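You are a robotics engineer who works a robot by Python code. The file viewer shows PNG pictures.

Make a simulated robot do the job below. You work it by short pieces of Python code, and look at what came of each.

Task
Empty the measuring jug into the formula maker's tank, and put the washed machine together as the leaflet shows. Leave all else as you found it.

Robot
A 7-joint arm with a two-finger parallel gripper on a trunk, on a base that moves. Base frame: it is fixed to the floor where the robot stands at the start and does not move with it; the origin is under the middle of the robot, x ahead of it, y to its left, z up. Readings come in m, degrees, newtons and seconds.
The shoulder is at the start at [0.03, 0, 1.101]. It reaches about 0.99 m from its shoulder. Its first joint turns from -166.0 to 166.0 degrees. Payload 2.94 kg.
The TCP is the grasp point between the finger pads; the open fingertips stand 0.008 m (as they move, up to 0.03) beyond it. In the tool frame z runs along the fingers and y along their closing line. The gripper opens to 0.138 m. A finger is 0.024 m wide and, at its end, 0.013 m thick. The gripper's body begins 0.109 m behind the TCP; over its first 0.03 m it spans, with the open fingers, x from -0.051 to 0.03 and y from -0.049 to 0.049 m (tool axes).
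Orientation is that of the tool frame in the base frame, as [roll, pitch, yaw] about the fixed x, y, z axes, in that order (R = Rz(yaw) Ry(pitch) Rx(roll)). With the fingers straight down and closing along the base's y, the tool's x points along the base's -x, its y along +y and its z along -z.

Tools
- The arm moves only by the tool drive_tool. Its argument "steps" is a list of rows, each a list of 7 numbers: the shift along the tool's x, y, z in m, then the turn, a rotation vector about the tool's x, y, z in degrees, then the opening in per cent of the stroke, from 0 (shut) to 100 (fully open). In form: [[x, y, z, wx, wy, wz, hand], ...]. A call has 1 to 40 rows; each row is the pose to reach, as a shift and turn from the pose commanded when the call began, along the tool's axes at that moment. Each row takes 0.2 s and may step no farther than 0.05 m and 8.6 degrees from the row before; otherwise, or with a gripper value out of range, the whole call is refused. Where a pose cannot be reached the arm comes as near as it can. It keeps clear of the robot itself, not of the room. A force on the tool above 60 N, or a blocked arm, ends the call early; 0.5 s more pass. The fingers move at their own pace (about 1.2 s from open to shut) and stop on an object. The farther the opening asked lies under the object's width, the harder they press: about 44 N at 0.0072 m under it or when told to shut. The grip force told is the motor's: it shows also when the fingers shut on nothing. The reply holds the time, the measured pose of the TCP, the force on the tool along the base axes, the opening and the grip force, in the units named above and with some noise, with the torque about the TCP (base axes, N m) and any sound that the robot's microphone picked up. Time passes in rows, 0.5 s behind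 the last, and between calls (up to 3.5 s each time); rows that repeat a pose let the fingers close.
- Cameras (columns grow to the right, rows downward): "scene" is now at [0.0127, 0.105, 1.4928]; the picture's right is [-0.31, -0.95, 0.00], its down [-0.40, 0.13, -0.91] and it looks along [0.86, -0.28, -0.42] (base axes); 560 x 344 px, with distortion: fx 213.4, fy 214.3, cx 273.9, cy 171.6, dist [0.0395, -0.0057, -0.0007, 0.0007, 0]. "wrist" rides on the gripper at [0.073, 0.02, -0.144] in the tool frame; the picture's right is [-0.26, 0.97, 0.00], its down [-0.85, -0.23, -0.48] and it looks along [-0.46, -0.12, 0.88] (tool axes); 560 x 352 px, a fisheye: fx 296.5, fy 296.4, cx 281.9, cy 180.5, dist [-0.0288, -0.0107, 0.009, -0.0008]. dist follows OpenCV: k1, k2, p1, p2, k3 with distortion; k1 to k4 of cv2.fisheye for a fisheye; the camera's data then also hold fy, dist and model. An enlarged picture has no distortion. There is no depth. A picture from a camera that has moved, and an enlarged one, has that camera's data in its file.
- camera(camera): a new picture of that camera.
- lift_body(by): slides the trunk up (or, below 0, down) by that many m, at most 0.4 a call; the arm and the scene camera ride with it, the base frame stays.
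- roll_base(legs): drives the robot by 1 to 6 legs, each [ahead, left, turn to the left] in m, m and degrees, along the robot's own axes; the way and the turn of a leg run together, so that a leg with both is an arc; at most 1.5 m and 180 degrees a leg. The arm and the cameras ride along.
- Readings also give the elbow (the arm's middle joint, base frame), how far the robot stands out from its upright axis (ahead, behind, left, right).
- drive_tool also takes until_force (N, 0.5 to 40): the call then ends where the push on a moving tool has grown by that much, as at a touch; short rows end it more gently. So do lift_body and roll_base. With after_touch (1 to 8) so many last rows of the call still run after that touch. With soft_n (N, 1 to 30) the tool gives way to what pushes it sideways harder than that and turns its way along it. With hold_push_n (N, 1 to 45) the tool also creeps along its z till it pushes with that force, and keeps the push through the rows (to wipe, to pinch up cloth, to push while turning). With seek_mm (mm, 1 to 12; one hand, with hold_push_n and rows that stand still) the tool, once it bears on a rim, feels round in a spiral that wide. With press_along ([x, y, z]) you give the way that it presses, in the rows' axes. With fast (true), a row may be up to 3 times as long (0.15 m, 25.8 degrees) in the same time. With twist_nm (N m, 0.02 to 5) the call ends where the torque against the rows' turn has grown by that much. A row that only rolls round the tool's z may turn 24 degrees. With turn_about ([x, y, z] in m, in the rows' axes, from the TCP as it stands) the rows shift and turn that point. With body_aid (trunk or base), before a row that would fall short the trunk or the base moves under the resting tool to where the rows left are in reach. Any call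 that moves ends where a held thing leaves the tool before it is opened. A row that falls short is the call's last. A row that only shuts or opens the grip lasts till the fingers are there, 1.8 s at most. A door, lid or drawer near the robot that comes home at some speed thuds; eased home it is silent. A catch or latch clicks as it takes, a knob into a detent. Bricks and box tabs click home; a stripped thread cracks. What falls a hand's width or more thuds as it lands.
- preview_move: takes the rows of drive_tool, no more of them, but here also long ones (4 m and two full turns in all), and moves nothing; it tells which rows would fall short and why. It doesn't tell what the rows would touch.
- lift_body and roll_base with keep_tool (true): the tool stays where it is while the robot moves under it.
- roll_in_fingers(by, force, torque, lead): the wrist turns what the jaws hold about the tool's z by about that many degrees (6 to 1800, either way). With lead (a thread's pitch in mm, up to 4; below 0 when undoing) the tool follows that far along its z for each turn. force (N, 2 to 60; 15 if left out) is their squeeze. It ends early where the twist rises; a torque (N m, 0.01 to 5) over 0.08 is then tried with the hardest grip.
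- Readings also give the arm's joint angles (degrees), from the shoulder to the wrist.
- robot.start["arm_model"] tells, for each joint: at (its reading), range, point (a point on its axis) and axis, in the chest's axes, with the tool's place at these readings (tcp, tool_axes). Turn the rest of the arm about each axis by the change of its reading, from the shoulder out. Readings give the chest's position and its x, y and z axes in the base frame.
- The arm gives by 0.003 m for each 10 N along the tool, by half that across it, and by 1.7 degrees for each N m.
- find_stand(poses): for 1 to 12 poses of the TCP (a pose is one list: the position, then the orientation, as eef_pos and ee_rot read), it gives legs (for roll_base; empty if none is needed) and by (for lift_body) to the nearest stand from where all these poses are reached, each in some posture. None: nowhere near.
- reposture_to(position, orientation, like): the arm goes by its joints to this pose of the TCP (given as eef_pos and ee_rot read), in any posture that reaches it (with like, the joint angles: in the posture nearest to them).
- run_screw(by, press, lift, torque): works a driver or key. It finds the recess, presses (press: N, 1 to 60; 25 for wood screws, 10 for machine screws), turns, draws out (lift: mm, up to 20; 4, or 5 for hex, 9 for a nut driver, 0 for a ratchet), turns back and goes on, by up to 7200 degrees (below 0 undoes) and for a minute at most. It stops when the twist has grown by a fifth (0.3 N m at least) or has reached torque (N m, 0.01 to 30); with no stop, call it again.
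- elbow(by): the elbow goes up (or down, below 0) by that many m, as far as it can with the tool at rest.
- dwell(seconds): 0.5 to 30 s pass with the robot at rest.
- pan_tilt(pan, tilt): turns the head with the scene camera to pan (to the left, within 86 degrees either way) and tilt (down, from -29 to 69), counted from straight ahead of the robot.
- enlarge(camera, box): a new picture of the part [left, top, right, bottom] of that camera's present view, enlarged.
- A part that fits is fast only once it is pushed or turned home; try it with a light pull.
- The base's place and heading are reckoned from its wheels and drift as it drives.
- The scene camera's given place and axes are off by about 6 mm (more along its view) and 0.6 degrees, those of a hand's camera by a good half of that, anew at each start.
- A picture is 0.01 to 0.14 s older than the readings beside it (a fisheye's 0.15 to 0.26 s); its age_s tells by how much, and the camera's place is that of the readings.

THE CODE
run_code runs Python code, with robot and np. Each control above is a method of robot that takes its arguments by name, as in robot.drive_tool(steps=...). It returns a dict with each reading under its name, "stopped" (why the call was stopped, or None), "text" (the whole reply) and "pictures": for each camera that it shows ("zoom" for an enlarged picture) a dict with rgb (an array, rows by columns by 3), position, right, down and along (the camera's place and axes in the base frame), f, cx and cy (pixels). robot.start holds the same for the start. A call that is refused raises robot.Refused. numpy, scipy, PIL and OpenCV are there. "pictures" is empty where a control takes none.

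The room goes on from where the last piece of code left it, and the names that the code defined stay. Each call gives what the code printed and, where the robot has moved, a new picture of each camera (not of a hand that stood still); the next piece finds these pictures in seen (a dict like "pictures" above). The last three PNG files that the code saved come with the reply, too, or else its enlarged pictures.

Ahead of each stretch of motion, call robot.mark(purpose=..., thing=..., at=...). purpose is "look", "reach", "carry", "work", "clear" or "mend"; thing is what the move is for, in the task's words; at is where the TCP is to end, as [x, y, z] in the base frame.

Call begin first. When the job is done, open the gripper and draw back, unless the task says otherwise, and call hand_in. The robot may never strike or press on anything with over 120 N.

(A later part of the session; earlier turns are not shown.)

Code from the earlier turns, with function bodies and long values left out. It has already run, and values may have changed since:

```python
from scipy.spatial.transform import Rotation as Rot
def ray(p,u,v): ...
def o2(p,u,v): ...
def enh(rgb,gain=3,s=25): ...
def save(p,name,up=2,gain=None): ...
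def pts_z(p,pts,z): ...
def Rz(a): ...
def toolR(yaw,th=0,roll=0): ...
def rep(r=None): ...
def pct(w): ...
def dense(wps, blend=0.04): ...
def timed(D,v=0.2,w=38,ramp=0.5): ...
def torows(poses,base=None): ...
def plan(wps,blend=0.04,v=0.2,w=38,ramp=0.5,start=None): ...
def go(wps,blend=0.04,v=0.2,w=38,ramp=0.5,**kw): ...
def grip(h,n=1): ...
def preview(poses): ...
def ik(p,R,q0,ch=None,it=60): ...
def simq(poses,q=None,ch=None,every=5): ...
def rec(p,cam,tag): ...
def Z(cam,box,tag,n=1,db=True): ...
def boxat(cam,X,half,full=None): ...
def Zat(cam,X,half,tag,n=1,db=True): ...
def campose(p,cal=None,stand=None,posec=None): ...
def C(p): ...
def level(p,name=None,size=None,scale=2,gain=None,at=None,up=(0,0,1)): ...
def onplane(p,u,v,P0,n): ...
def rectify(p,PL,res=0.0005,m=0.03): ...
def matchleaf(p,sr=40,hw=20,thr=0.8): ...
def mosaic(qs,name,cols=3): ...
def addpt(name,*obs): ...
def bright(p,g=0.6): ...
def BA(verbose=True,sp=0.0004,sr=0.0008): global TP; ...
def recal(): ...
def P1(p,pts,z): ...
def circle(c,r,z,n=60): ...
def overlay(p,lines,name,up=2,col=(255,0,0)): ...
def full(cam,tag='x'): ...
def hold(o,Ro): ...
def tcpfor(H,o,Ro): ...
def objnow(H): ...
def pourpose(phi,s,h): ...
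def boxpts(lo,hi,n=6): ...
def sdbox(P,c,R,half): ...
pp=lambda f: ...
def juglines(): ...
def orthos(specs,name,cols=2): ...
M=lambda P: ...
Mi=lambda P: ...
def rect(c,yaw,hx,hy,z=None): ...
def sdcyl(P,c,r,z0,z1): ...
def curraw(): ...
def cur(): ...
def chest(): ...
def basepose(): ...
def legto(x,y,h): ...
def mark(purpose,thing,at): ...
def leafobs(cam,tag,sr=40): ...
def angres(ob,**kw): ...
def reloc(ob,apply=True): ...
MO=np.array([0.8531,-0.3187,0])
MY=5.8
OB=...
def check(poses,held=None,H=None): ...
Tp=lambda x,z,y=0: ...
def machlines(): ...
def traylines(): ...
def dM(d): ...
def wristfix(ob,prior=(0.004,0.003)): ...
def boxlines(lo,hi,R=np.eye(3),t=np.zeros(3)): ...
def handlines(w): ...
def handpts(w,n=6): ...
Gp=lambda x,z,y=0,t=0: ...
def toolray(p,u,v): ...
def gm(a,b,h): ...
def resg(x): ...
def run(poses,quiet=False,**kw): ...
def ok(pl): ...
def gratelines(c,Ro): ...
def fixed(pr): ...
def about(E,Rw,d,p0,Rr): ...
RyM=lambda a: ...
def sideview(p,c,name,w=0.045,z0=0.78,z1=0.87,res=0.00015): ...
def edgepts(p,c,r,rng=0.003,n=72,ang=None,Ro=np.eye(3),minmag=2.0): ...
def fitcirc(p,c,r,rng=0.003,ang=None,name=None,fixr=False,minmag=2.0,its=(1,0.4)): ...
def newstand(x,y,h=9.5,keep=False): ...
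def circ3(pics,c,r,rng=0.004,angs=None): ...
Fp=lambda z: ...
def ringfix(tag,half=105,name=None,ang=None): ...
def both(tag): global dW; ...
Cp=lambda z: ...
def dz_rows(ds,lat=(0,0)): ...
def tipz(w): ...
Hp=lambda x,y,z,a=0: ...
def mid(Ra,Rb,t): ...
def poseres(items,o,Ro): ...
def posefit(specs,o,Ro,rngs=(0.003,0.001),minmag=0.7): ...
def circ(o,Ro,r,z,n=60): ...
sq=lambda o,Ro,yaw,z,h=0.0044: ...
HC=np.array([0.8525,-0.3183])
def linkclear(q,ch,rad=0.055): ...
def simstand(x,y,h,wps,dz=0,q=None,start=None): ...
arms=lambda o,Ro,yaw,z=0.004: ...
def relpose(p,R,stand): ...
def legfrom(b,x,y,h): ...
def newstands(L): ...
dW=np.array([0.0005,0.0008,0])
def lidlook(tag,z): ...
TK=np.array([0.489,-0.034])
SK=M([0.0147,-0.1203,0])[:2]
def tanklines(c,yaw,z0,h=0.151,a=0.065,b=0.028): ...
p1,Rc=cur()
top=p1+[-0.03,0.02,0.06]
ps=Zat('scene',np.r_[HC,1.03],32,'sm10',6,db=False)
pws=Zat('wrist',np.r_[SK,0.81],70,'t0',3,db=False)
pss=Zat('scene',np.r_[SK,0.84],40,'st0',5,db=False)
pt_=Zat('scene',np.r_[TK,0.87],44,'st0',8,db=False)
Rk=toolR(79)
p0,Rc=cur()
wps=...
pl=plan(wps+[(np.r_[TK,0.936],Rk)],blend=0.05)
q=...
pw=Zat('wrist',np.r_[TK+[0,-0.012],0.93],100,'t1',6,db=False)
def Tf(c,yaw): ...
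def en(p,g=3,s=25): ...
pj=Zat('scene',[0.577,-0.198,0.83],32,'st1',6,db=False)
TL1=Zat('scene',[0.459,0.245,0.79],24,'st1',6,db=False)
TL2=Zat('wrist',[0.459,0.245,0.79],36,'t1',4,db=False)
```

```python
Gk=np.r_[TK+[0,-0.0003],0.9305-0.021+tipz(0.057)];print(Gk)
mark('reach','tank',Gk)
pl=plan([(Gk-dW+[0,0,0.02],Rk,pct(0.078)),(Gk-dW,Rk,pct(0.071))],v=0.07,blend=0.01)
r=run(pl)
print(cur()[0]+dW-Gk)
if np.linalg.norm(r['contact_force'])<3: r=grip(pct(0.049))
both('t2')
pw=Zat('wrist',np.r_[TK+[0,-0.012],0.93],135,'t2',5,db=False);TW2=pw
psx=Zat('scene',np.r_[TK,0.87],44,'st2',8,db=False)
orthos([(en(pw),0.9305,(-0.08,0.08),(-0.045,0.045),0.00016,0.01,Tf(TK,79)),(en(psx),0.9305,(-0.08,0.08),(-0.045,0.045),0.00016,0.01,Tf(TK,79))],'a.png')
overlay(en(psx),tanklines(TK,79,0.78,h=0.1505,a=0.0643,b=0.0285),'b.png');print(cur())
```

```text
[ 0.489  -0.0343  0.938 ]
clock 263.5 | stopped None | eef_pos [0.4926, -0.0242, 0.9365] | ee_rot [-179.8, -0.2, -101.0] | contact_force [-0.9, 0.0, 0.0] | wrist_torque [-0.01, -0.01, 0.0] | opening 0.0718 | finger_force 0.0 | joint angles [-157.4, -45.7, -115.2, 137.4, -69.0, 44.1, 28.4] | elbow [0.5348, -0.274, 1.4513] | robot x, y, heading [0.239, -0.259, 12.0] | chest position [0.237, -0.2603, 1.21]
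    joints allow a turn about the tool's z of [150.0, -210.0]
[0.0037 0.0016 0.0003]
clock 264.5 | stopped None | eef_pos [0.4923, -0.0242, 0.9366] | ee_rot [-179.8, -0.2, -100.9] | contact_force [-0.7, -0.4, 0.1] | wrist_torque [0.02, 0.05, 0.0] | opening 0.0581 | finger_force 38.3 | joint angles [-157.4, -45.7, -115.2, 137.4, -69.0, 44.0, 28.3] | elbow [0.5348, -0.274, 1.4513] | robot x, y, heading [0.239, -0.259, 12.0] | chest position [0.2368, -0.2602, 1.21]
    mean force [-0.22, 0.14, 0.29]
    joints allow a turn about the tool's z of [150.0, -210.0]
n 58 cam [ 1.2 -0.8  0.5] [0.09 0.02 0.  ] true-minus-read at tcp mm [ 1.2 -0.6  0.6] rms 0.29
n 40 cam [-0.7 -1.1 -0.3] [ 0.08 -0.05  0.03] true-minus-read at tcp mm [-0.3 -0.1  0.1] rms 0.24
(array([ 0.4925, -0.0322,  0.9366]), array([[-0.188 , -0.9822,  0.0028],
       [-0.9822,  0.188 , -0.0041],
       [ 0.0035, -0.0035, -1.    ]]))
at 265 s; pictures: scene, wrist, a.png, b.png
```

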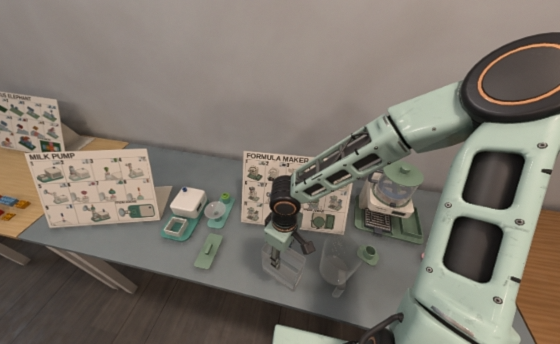

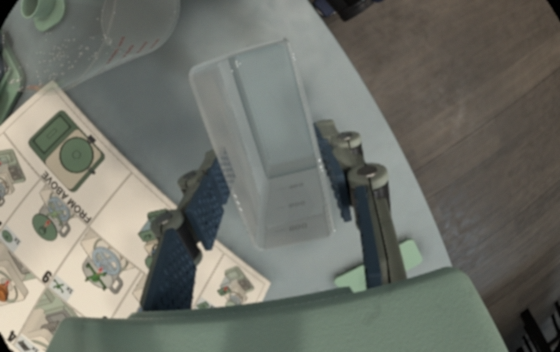

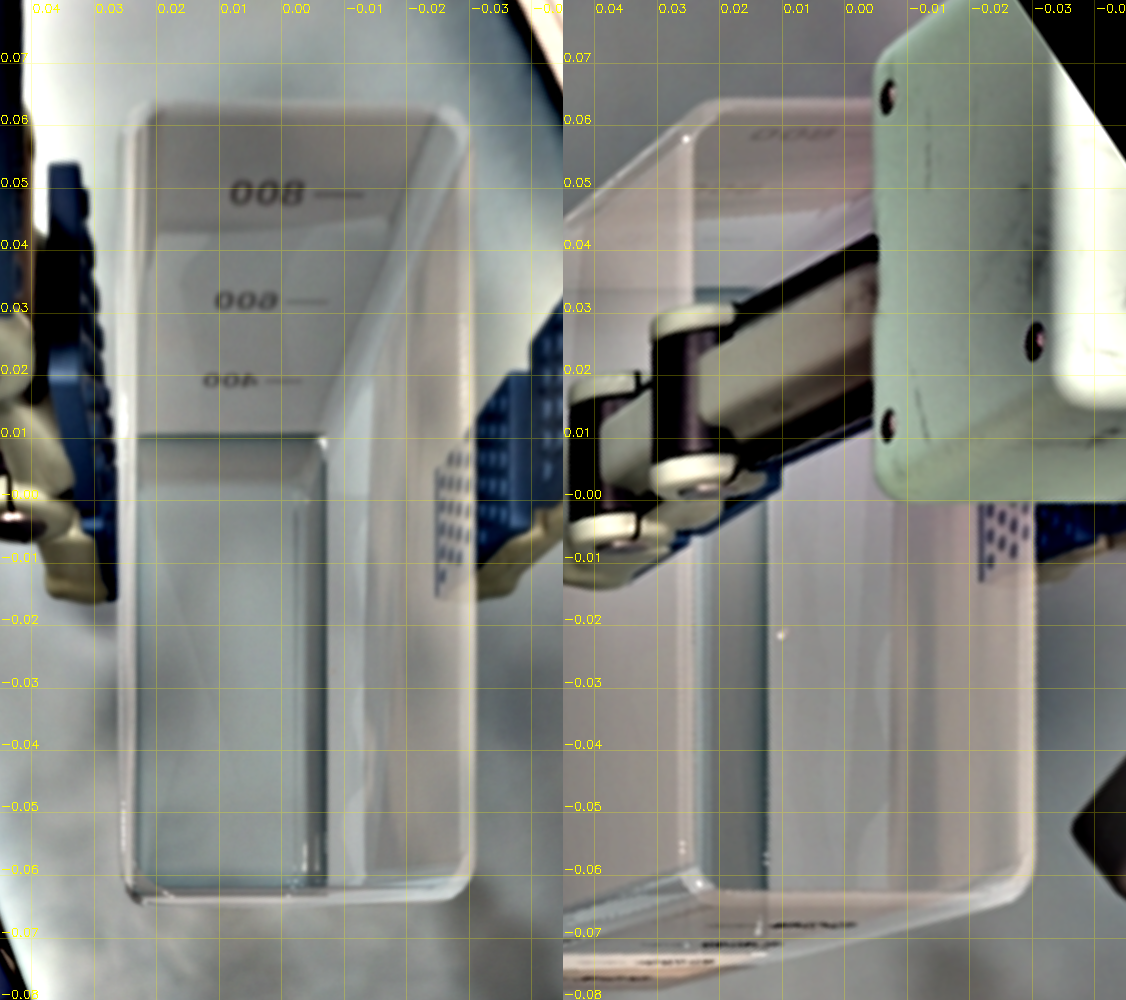

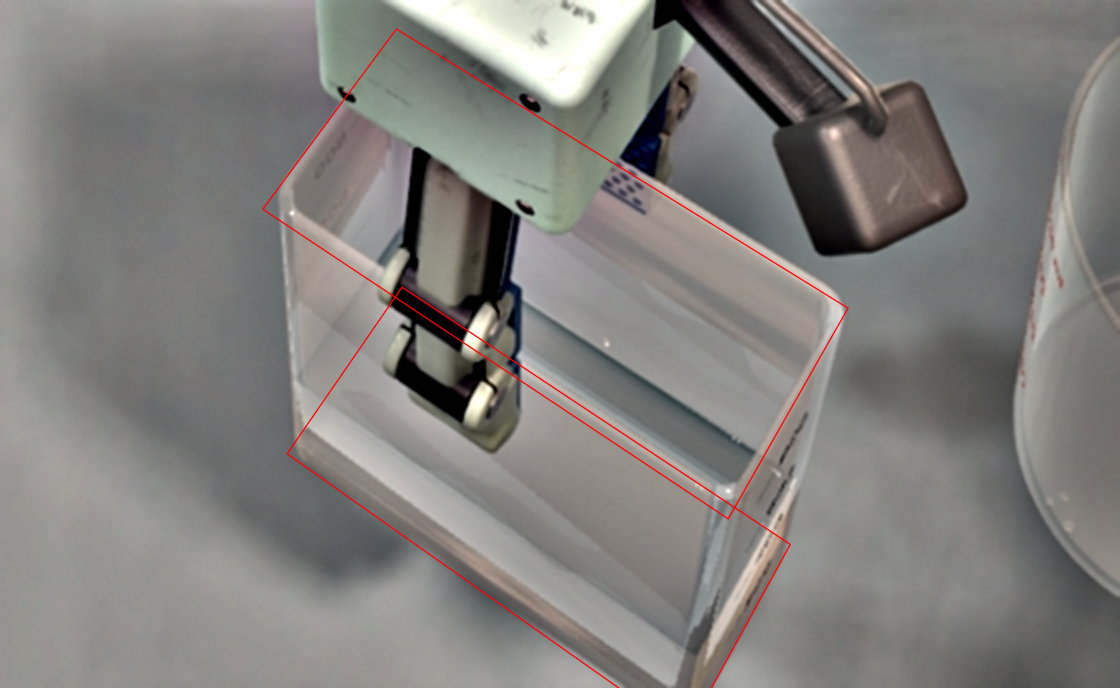

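```python
p0,Rc=cur()
rim=np.r_[TK,0.9305]+Rz(79)@[-0.0004,-0.0026,0]-dW
Rtank=Rc@toolR(0).T
Hk=hold(rim-Rtank[:,2]*0.1505,Rtank);print(Hk[0])
tankpts=boxpts([-0.0643,-0.0285,0],[0.0643,0.0285,0.1505],8)
OBtank=OB.pop('tank',None)
OB['hopper']=lambda P:np.minimum(np.minimum(sdcyl(P,HC,0.058,0.949,1.053),sdcyl(P,HC,0.06,1.052,1.057)),np.minimum(sdcyl(P,MO[:2],0.0645,0.949,0.957),sdcyl(P,HC,0.014,1.05,1.086)))
OB['head']=lambda P:sdbox(P,M([0.008,0,0.864]),Rz(MY),[0.078,0.068,0.085])
OB['teal']=lambda P:sdcyl(P,M([-0.02,-0.215,0])[:2],0.025,0.78,0.815)
def tk(x,y,z,yaw=MY): return tcpfor(Hk,M([0.0147+x,-0.1205+y,z]),Rz(yaw))
dW=np.array([0.0005,0.001,0.001])
w1=(p0+[0,0,0.185],Rc)
w2=fixed(tk(-0.24,0.005,0.962,18))
w3=fixed(tk(-0.03,-0.03,0.862))
w4=fixed(tk(0,-0.005,0.829))
pl=plan([w1,w2,w3,w4],blend=0.05,v=0.16,w=32,ramp=0.8)
check(pl,tankpts,Hk);print(ok(pl))
check([(*fixed(tk(0,0,0.7955)),pct(0.057))],tankpts,Hk);check([(*fixed(tk(0,0,z)),pct(0.064)) for z in np.linspace(0.7955,0.86,30)])
print(pts_z(pws,[(152,462)],0.812),M([-0.02,-0.215,0]))
```

```text
[0.0025 0.0018 0.1572]
32 rows {('part', 'jug'): (0.0372, 15), ('part', 'head'): (0.0288, 23), ('part', 'hopper'): (0.0336, 31), ('hand', 'hopper'): (0.0203, 31), ('hand', 'head'): (0.0228, 31), ('part', 'teal'): (0.0359, 29)}
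wrist dist 0.323..0.644 every row is in reach
True
1 rows {('hand', 'head'): (0.0052, 0), ('hand', 'hopper'): (0.0083, 0), ('part', 'head'): (0.0249, 0), ('part', 'hopper'): (0.0289, 0), ('part', 'teal'): (0.0404, 0)}
30 rows {('hand', 'head'): (0.0034, 0), ('hand', 'hopper'): (0.0048, 0)}
[[ 0.8659 -0.5516  0.812 ]] [ 0.8549 -0.5346  0.    ]
at 265 s; pictures: scene, wrist
```

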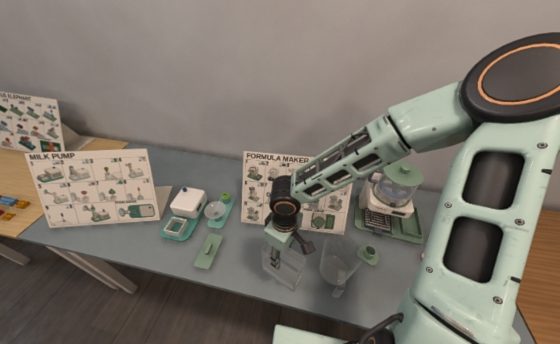

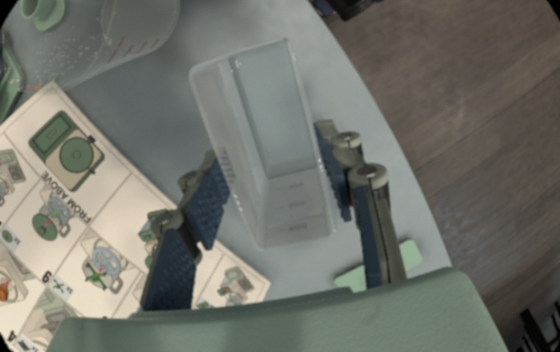

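```python
mark('carry','tank',tk(0,0,0.7955)[0])
r=run(pl)
both('t3')
o,Ro=objnow(Hk);o=o+dW;print(Mi(o),Rot.from_matrix(Ro).as_euler('xyz',degrees=True))
def tl(o,Ro,a=0.0643,b=0.0285): return [o+rect([0,0,z],0,a,b)@Ro.T for z in (0,0.1505)]
sock=[M(rect([0.0147,-0.1208,0.8173],0,0.0705,0.0339))]
pw=Zat('wrist',np.r_[SK,0.88],135,'t3',4,db=False);overlay(en(pw,2),tl(o,Ro)+sock,'a.png')
ps=Zat('scene',np.r_[SK,0.89],44,'st3',6,db=False);overlay(en(ps,2),tl(o,Ro)+sock,'b.png')
ps2=Zat('scene',np.r_[SK,0.815]+dM([-0.02,0,0]),20,'st3',6,db=False);save(ps2,'c.png',gain=2)
```

```text
clock 272.1 | stopped None | eef_pos [0.8784, -0.4357, 0.9847] | ee_rot [180.0, 0.1, -174.7] | contact_force [-0.5, 0.3, -4.2] | wrist_torque [0.02, -0.02, -0.01] | opening 0.0579 | finger_force 37.9 | joint angles [-122.0, -73.1, -110.5, 64.0, -65.5, 79.8, 7.4] | elbow [0.5336, -0.4819, 1.3028] | robot x, y, heading [0.239, -0.259, 12.0] | chest position [0.2373, -0.2603, 1.2097]
    joints allow a turn about the tool's z of [170.0, -180.0]
n 12 cam [ 0.5 -0.1 -1.6] [ 0.02  0.04 -0.03] true-minus-read at tcp mm [ 0.4 -0.1 -1.7] rms 0.19
n 77 cam [-0.2 -2.  -0.2] [ 0.1  -0.02  0.1 ] true-minus-read at tcp mm [ 0.6  0.1 -0.5] rms 0.34
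[ 0.0114 -0.1248  0.8258] [ 0.     -0.1     5.3646]
at 272 s; pictures: scene, wrist, a.png, b.png, c.png
```

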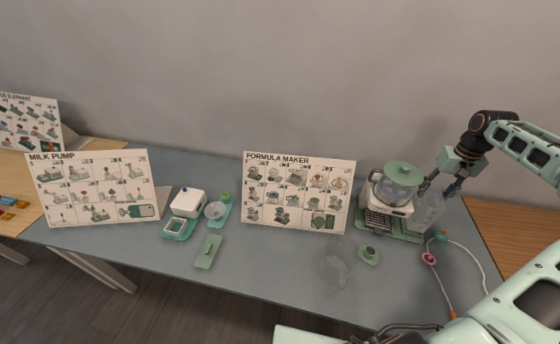

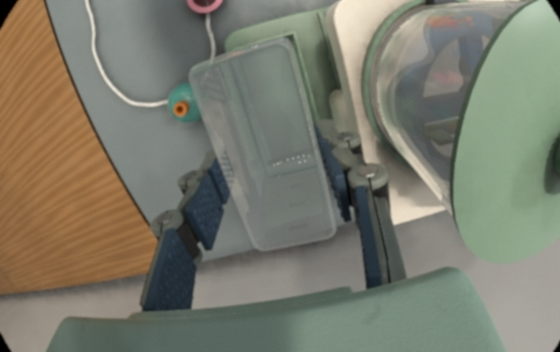

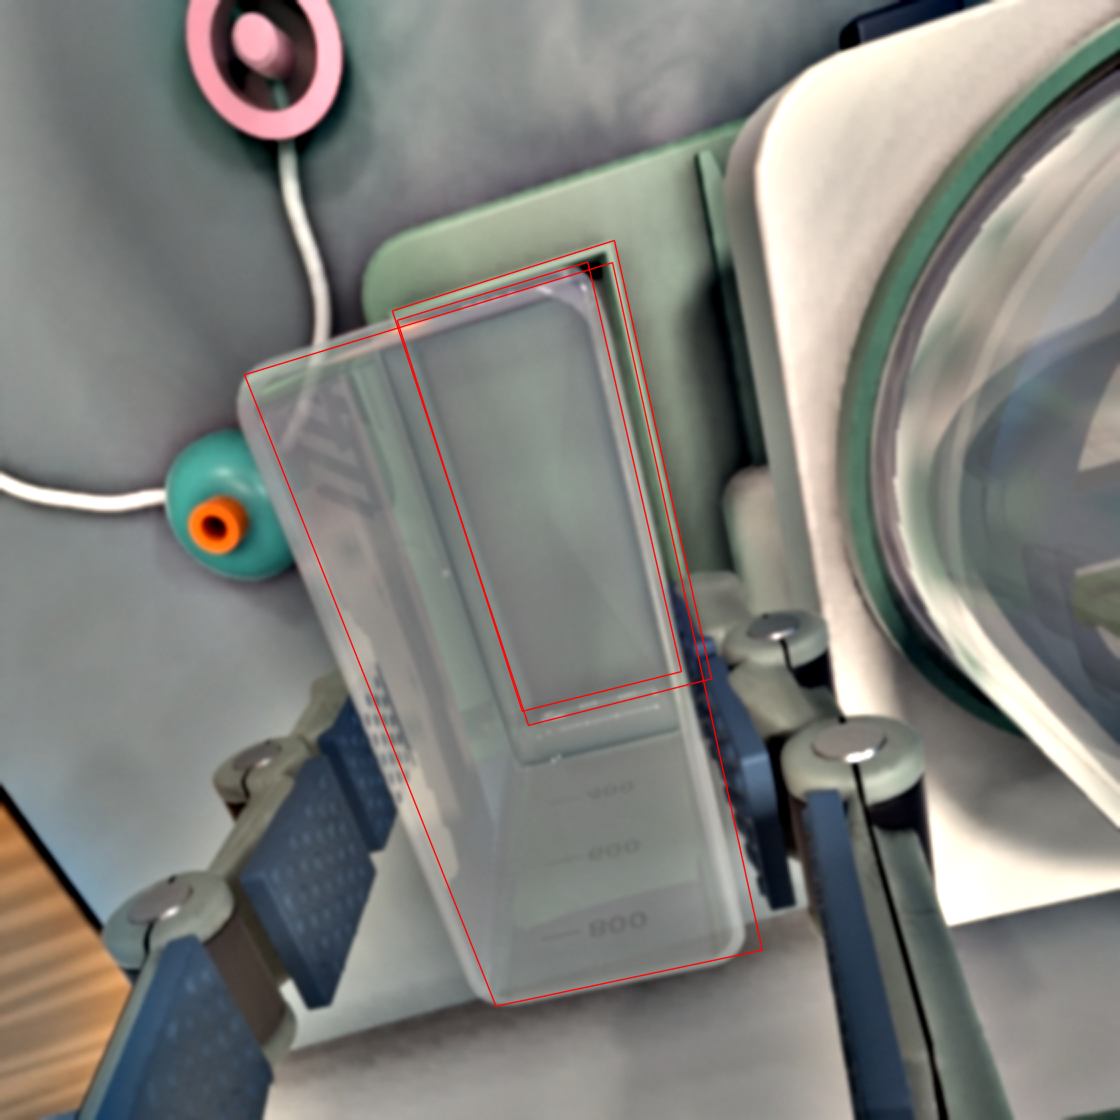

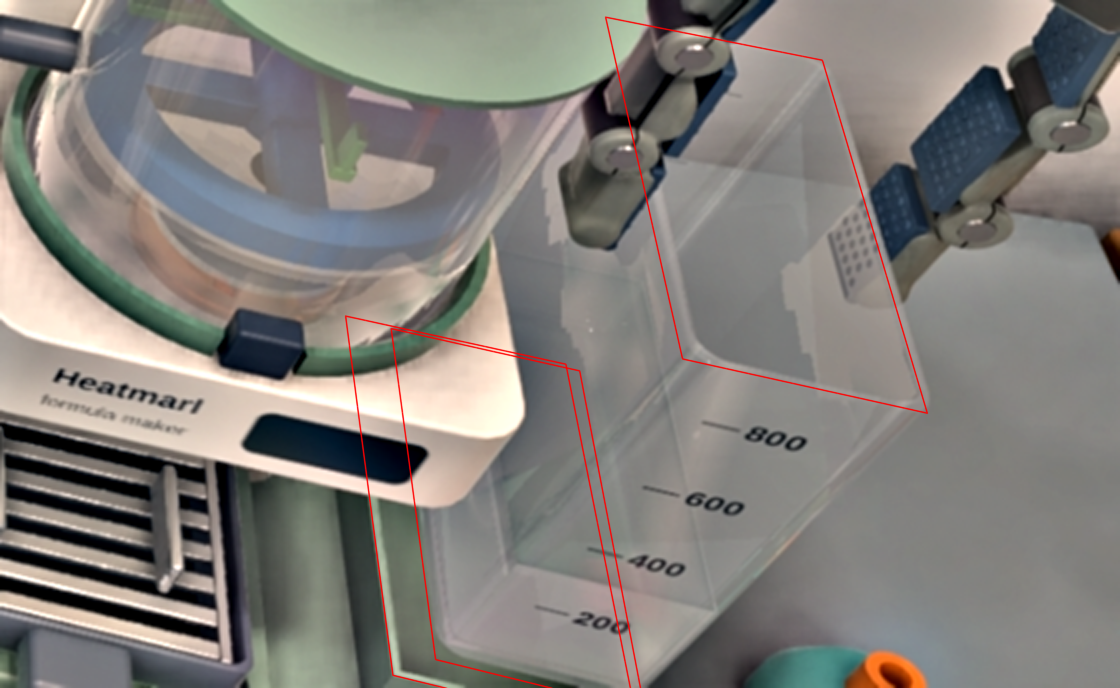

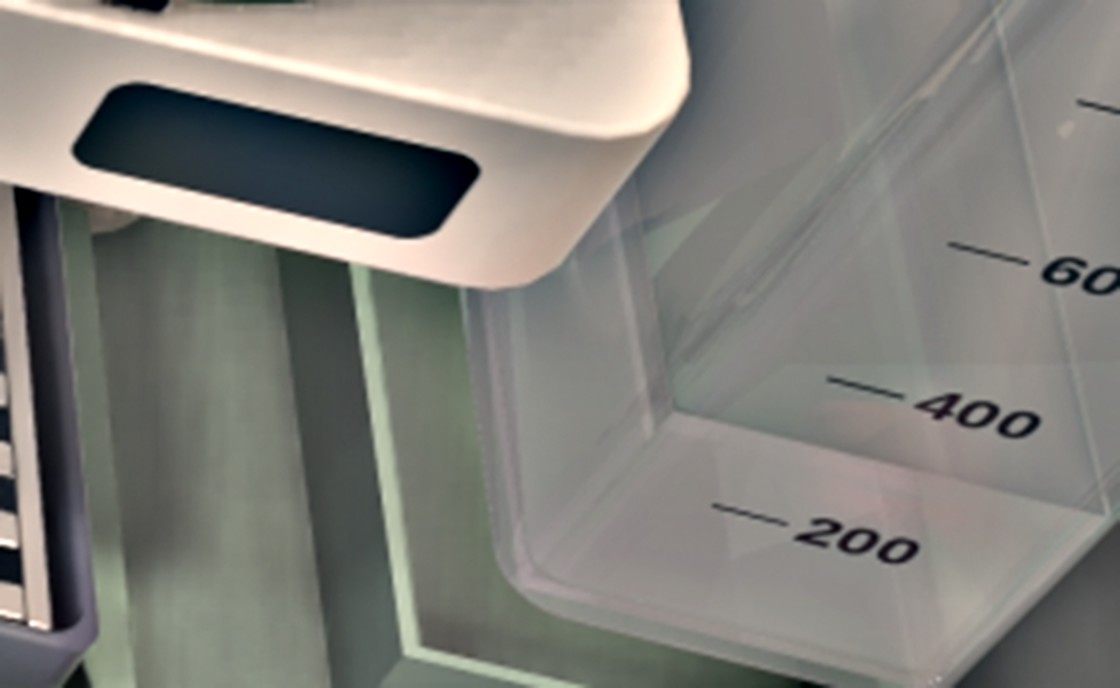

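```python
ps2=Zat('scene',M([-0.04,-0.125,0.822]),18,'st3',8,db=False)
pw2=Zat('wrist',M([-0.02,-0.115,0.822]),48,'t3',6,db=False)
overlay(en(ps2,2),tl(o,Ro)+sock,'b.png');overlay(en(pw2,2),tl(o,Ro)[:1]+sock,'c.png')
orthos([(en(pw,2),o[2]+0.1505,(-0.065,0.09),(-0.165,-0.08),0.00016,0.01,M),(en(ps,2),o[2]+0.1505,(-0.065,0.09),(-0.165,-0.08),0.00016,0.01,M)],'a.png')
```

```text
at 272 s; pictures: b.png, c.png, a.png
```

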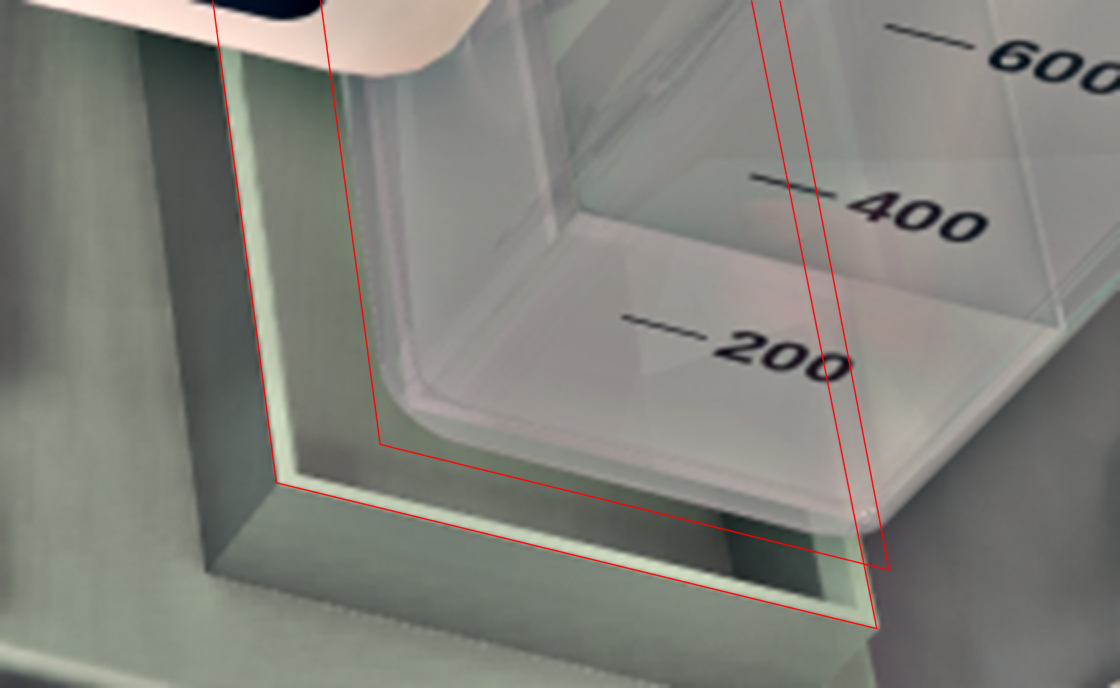

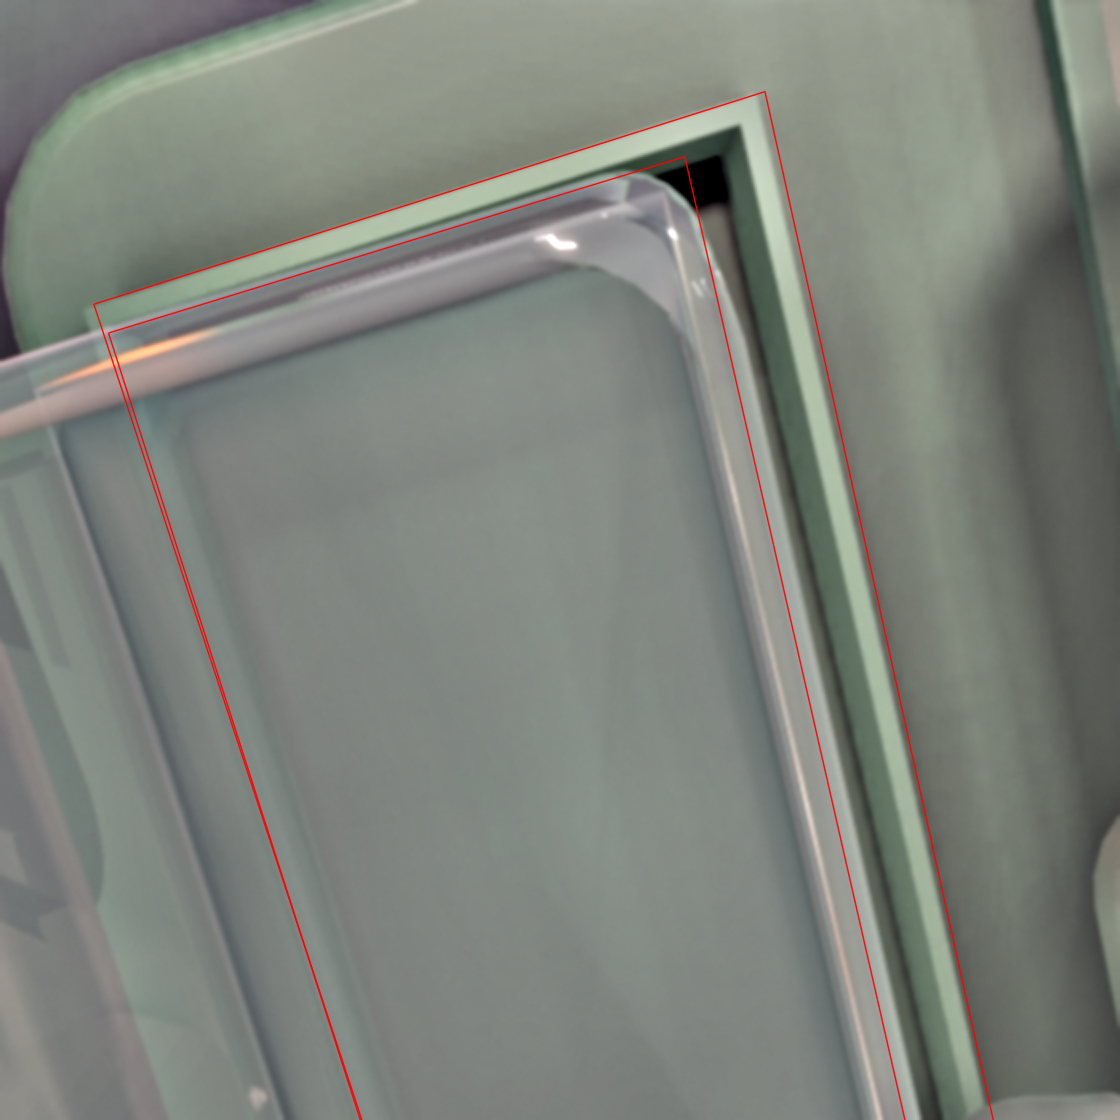

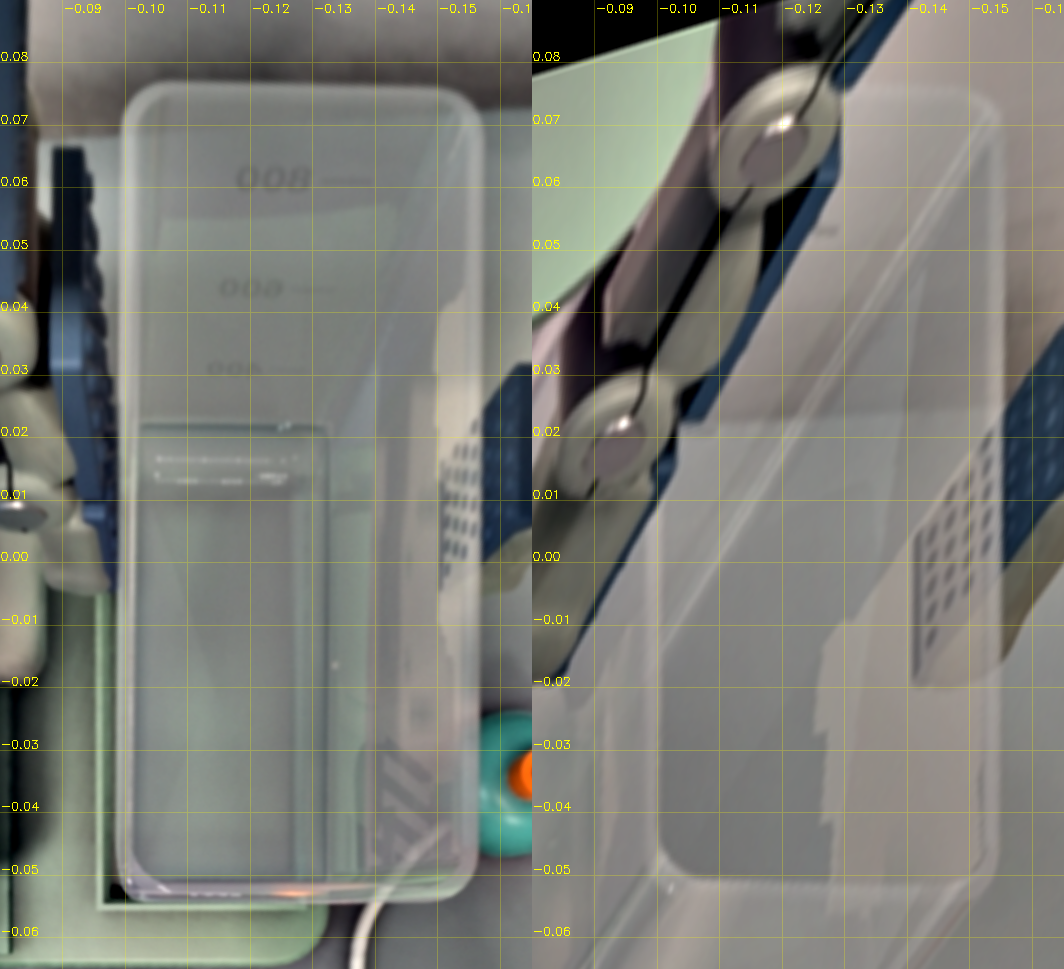

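```python
print('cam',Mi(C(pw2)['position']),Mi(C(ps2)['position']))
def planeres(p,a,b,X):
    C(p);n=np.cross(ray(*o2(p,*a))[1] if isinstance(ray(*o2(p,*a)),tuple) else ray(*o2(p,*a)),ray(*o2(p,*b))[1] if isinstance(ray(*o2(p,*b)),tuple) else ray(*o2(p,*b)));n/=np.linalg.norm(n);return (X-p['position'])@n
print('sock wrist',Mi(pts_z(pw2,[(757,93),(85,312),(980,1095)],0.8173)))
print('sock inner wrist',Mi(pts_z(pw2,[(738,127),(950,1100)],0.8173)))
print('sock scene',Mi(pts_z(ps2,[(279,483),(875,626),(297,473)],0.8173)))
for z in (0.826,0.828,0.830): print(z,'bottom scene',Mi(pts_z(ps2,[(346,85),(381,370),(465,445),(815,534)],z)).round(4).tolist())
for z in (0.9763,0.9786): print(z,'top wrist',Mi(pts_z(pw2,[(720,275),(921,1115),(600,175),(10,358)],z)).round(4).tolist())
for z in (0.872,0.876):
    print(z,'water scene',Mi(pts_z(ps2,[(578,210),(1060,328)],z)).round(4).tolist())
    print(z,'water wrist',Mi(pts_z(pw,[(378,350),(522,768),(678,730)],z)).round(4).tolist())
```

```text
cam [-0.0552 -0.1027  1.1311] [-0.6149  0.2606  1.5646]
sock wrist [[-0.0558 -0.0876  0.8173]
 [-0.0553 -0.1557  0.8173]
 [ 0.0451 -0.0877  0.8173]]
sock inner wrist [[-0.0536 -0.0901  0.8173]
 [ 0.0447 -0.091   0.8173]]
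sock scene [[-0.0558 -0.0873  0.8173]
 [-0.0555 -0.1546  0.8173]
 [-0.0536 -0.0896  0.8173]]
0.826 bottom scene [[0.0019, -0.0979, 0.826], [-0.0417, -0.0971, 0.826], [-0.05, -0.1057, 0.826], [-0.0507, -0.1449, 0.826]]
0.828 bottom scene [[0.0003, -0.097, 0.828], [-0.0432, -0.0961, 0.828], [-0.0515, -0.1047, 0.828], [-0.0522, -0.1438, 0.828]]
0.83 bottom scene [[-0.0014, -0.096, 0.83], [-0.0448, -0.0952, 0.83], [-0.053, -0.1037, 0.83], [-0.0537, -0.1427, 0.83]]
0.9763 top wrist [[-0.0486, -0.0989, 0.9763], [-0.0055, -0.0987, 0.9763], [-0.0542, -0.1033, 0.9763], [-0.0544, -0.1331, 0.9763]]
0.9786 top wrist [[-0.0487, -0.0989, 0.9786], [-0.0063, -0.0987, 0.9786], [-0.0543, -0.1033, 0.9786], [-0.0544, -0.1327, 0.9786]]
0.872 water scene [[-0.0472, -0.0999, 0.872], [-0.0481, -0.1516, 0.872]]
0.872 water wrist [[-0.0517, -0.149, 0.872], [0.071, -0.1489, 0.872], [0.0713, -0.0998, 0.872]]
0.876 water scene [[-0.0505, -0.0978, 0.876], [-0.0513, -0.1492, 0.876]]
0.876 water wrist [[-0.0519, -0.1483, 0.876], [0.069, -0.1481, 0.876], [0.0693, -0.0998, 0.876]]
at 272 s; pictures: none, as the robot has not moved
```

```python
p0,Rc=cur()
E=M([0.0108,-0.1239,0.828])
Rfix=Rot.from_rotvec(dM([1,0,0])*np.radians(-0.8)).as_matrix()@Rz(0.3)
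q1,R1=about(E,Rfix,dM([0.004,0.0025,-0.004]),p0,Rc)
pl=plan([(q1,R1),(q1+[0,0,-0.037],R1)],blend=0.003,v=0.025)
print(ok(pl))
r=run(pl,until_force=10)
print(Mi(cur()[0])-Mi(p0),Mi(q1)-Mi(p0))
pw=Zat('wrist',np.r_[SK,0.88],150,'t4',3,db=False);save(pw,'a.png')
ps=Zat('scene',np.r_[SK,0.89],50,'st3',6,db=False);overlay(en(ps,2),tl(M([0.0148,-0.121,0.7955]),Rz(MY))[1:]+sock,'b.png')
```

```text
wrist dist 0.638..0.640 every row is in reach
True
clock 274.9 | stopped stopped in row 12: the force on the tool changed by as much as was asked; the commanded pose now lies on the row's line, as far along as the tool got | eef_pos [0.8818, -0.432, 0.9517] | ee_rot [-179.6, -0.1, -174.2] | contact_force [-2.4, 1.3, -0.2] | wrist_torque [0.01, 0.04, -0.02] | opening 0.0579 | finger_force 38.0 | joint angles [-124.1, -74.4, -115.0, 63.2, -64.6, 76.2, 6.8] | elbow [0.5429, -0.4754, 1.2943] | robot x, y, heading [0.239, -0.259, 12.0] | chest position [0.2368, -0.2602, 1.21]
    joints allow a turn about the tool's z of [170.0, -180.0]
    stopped in row 12 the force on the tool changed by as much as was asked; the commanded pose now lies on the row's line, as far along as the tool got
[ 0.0038  0.0033 -0.033 ] [ 0.004   0.0047 -0.004 ]
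at 275 s; pictures: scene, wrist, a.png, b.png
```

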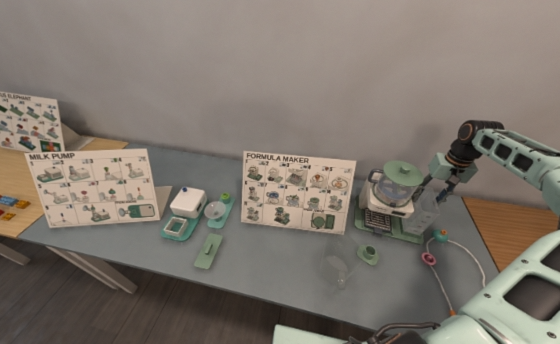

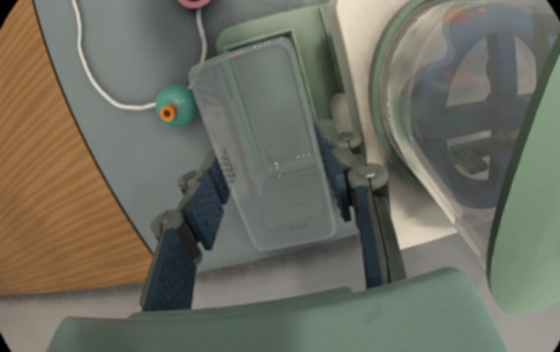

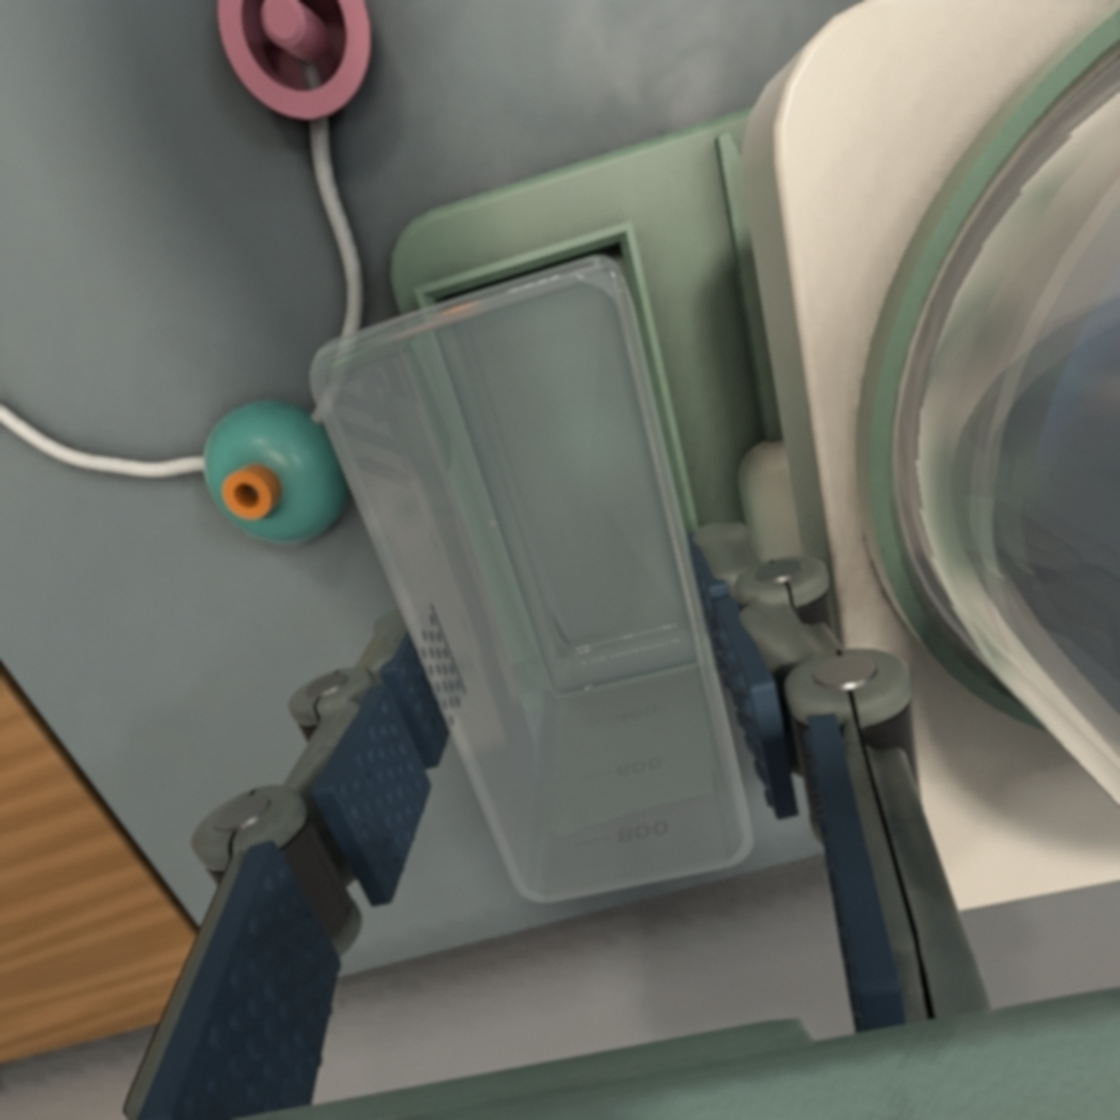

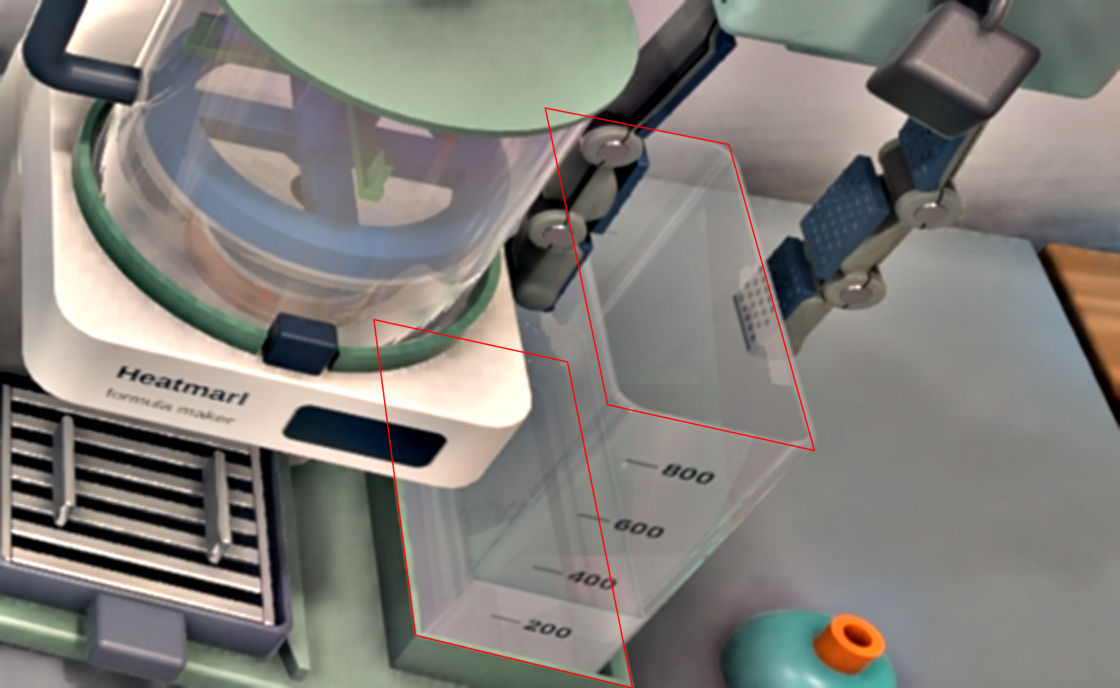

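```python
p0,Rc=cur()
mark('work','tank',p0)
r=go([(p0+[-0.0005,0.0003,-0.011],Rc)],v=0.012,until_force=20)
print(cur()[0]-p0)
```

```text
clock 276.9 | stopped None | eef_pos [0.8821, -0.4304, 0.9513] | ee_rot [-179.0, -0.1, -174.1] | contact_force [-1.0, 2.2, 17.6] | wrist_torque [-0.11, 0.3, 0.0] | opening 0.0579 | finger_force 37.9 | joint angles [-124.5, -74.4, -115.2, 63.1, -64.9, 76.1, 7.1] | elbow [0.5455, -0.4718, 1.2944] | robot x, y, heading [0.2391, -0.259, 12.0] | chest position [0.2353, -0.2595, 1.2114]
    joints allow a turn about the tool's z of [170.0, -180.0]
[ 0.0003  0.0016 -0.0004]
at 277 s; pictures: scene, wrist
```

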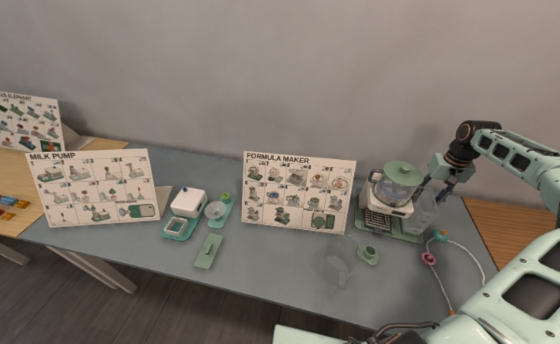

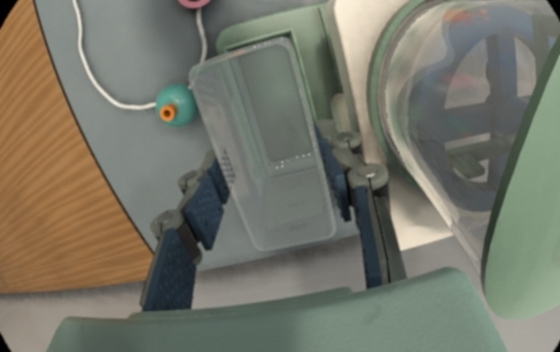

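```python
p1,Rc=cur()
Rv=toolR(6,0)
top=np.r_[0.70,-0.42,1.10]
mark('clear','tank',top)
r=grip(pct(0.066))
p1,Rc=cur()
TLc=np.array([0.459,0.245])
def lidrect(c,yaw,z): return [rect([c[0],c[1],z],yaw,0.0655,0.029),rect([c[0],c[1],z+0.016],yaw,0.02,0.006)]
TL3=Zat('scene',np.r_[TLc,0.79],32,'st3',6,db=False)
orthos([(TL3,0.789,(-0.08,0.08),(-0.045,0.045),0.00016,0.01,Tf(TLc,9.5)),(TL2,0.789,(-0.08,0.08),(-0.045,0.045),0.00016,0.01,Tf(TLc,9.5))],'a.png')
wps=[(p1+dM([0,-0.0005,0.035]),Rc),(p1+dM([-0.03,-0.012,0.075]),Rv),(top,Rv,pct(0.045))]
pl=plan(wps,blend=0.015,v=0.14);check(pl);print(ok(pl))
q=simq(pl,every=50)
for s in [(0.19,0.0,22),(0.18,0.05,20),(0.15,0.12,12)]:
    print(s);simstand(*s,[(np.r_[TLc+[0.02,-0.03],0.95],toolR(9.5),pct(.035)),(np.r_[TLc,0.825],None)],start=(top,Rv),q=q)
```

```text
clock 279.0 | stopped None | eef_pos [0.8824, -0.4334, 0.9514] | ee_rot [-179.3, 0.3, -174.1] | contact_force [-0.6, 0.1, 0.2] | wrist_torque [0.0, -0.02, -0.04] | opening 0.0661 | finger_force 0.1 | joint angles [-123.9, -74.2, -115.0, 63.9, -64.9, 75.5, 7.2] | elbow [0.5375, -0.4772, 1.2953] | robot x, y, heading [0.239, -0.259, 12.0] | chest position [0.2372, -0.2599, 1.2112]
    mean force [-0.18, -0.19, -0.35]
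    joints allow a turn about the tool's z of [170.0, -180.0]
12 rows {('hand', 'head'): (0.0081, 0), ('hand', 'hopper'): (0.0054, 0)}
wrist dist 0.488..0.640 every row is in reach
True
0 [ 0.883 -0.441  0.957] [-124.  -74. -115.   64.  -65.   76.    7.] err 0.0000 elb [ 0.54 -0.48  1.3 ]
11 [ 0.7  -0.42  1.1 ] [-92. -51. -96. 105. -53.  76.  16.] err 0.0001 elb [ 0.37 -0.53  1.43]
(0.19, 0.0, 22)
0 [ 0.668 -0.064  1.097] [-92. -51. -96. 106. -53.  76.  18.] err 0.0001 elb [ 0.37 -0.23  1.44]
6 [0.562 0.092 1.015] [-107.  -45.  -99.  130.  -57.   57.   52.] err 0.0000 elb [ 0.41 -0.17  1.46]
12 [0.469 0.23  0.887] [-148.  -54. -122.  135.  -81.   44.  100.] err 0.0000 elb [ 0.52 -0.01  1.41]
15 [0.459 0.245 0.825] [-155.  -64. -129.  131.  -94.   44.  111.] err 0.0001 elb [0.55 0.02 1.35]
{}
16 rows {}
(0.18, 0.05, 20)
0 [ 0.655 -0.031  1.097] [-92. -51. -96. 106. -53.  76.  18.] err 0.0001 elb [ 0.35 -0.19  1.44]
6 [0.546 0.122 1.006] [-105.  -46. -100.  132.  -58.   56.   52.] err 0.0000 elb [ 0.39 -0.13  1.46]
12 [0.464 0.238 0.854] [-145.  -58. -127.  137.  -91.   43.  103.] err 0.0000 elb [0.52 0.01 1.38]
14 [0.459 0.245 0.825] [-148.  -63. -130.  136.  -98.   44.  108.] err 0.0001 elb [0.54 0.02 1.35]
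{}
15 rows {}
(0.15, 0.12, 12)
0 [ 0.609 -0.026  1.096] [-92. -51. -96. 106. -53.  76.  17.] err 0.0001 elb [ 0.28 -0.14  1.44]
6 [0.519 0.14  0.995] [-106.  -47. -101.  133.  -61.   56.   49.] err 0.0000 elb [ 0.33 -0.1   1.45]
12 [0.46  0.243 0.832] [-141.  -63. -128.  137.  -98.   45.   94.] err 0.0000 elb [ 0.49 -0.    1.36]
13 [0.459 0.245 0.825] [-141.  -64. -129.  137. -100.   45.   96.] err 0.0000 elb [0.49 0.   1.35]
{}
14 rows {}
at 279 s; pictures: scene, wrist, a.png
```

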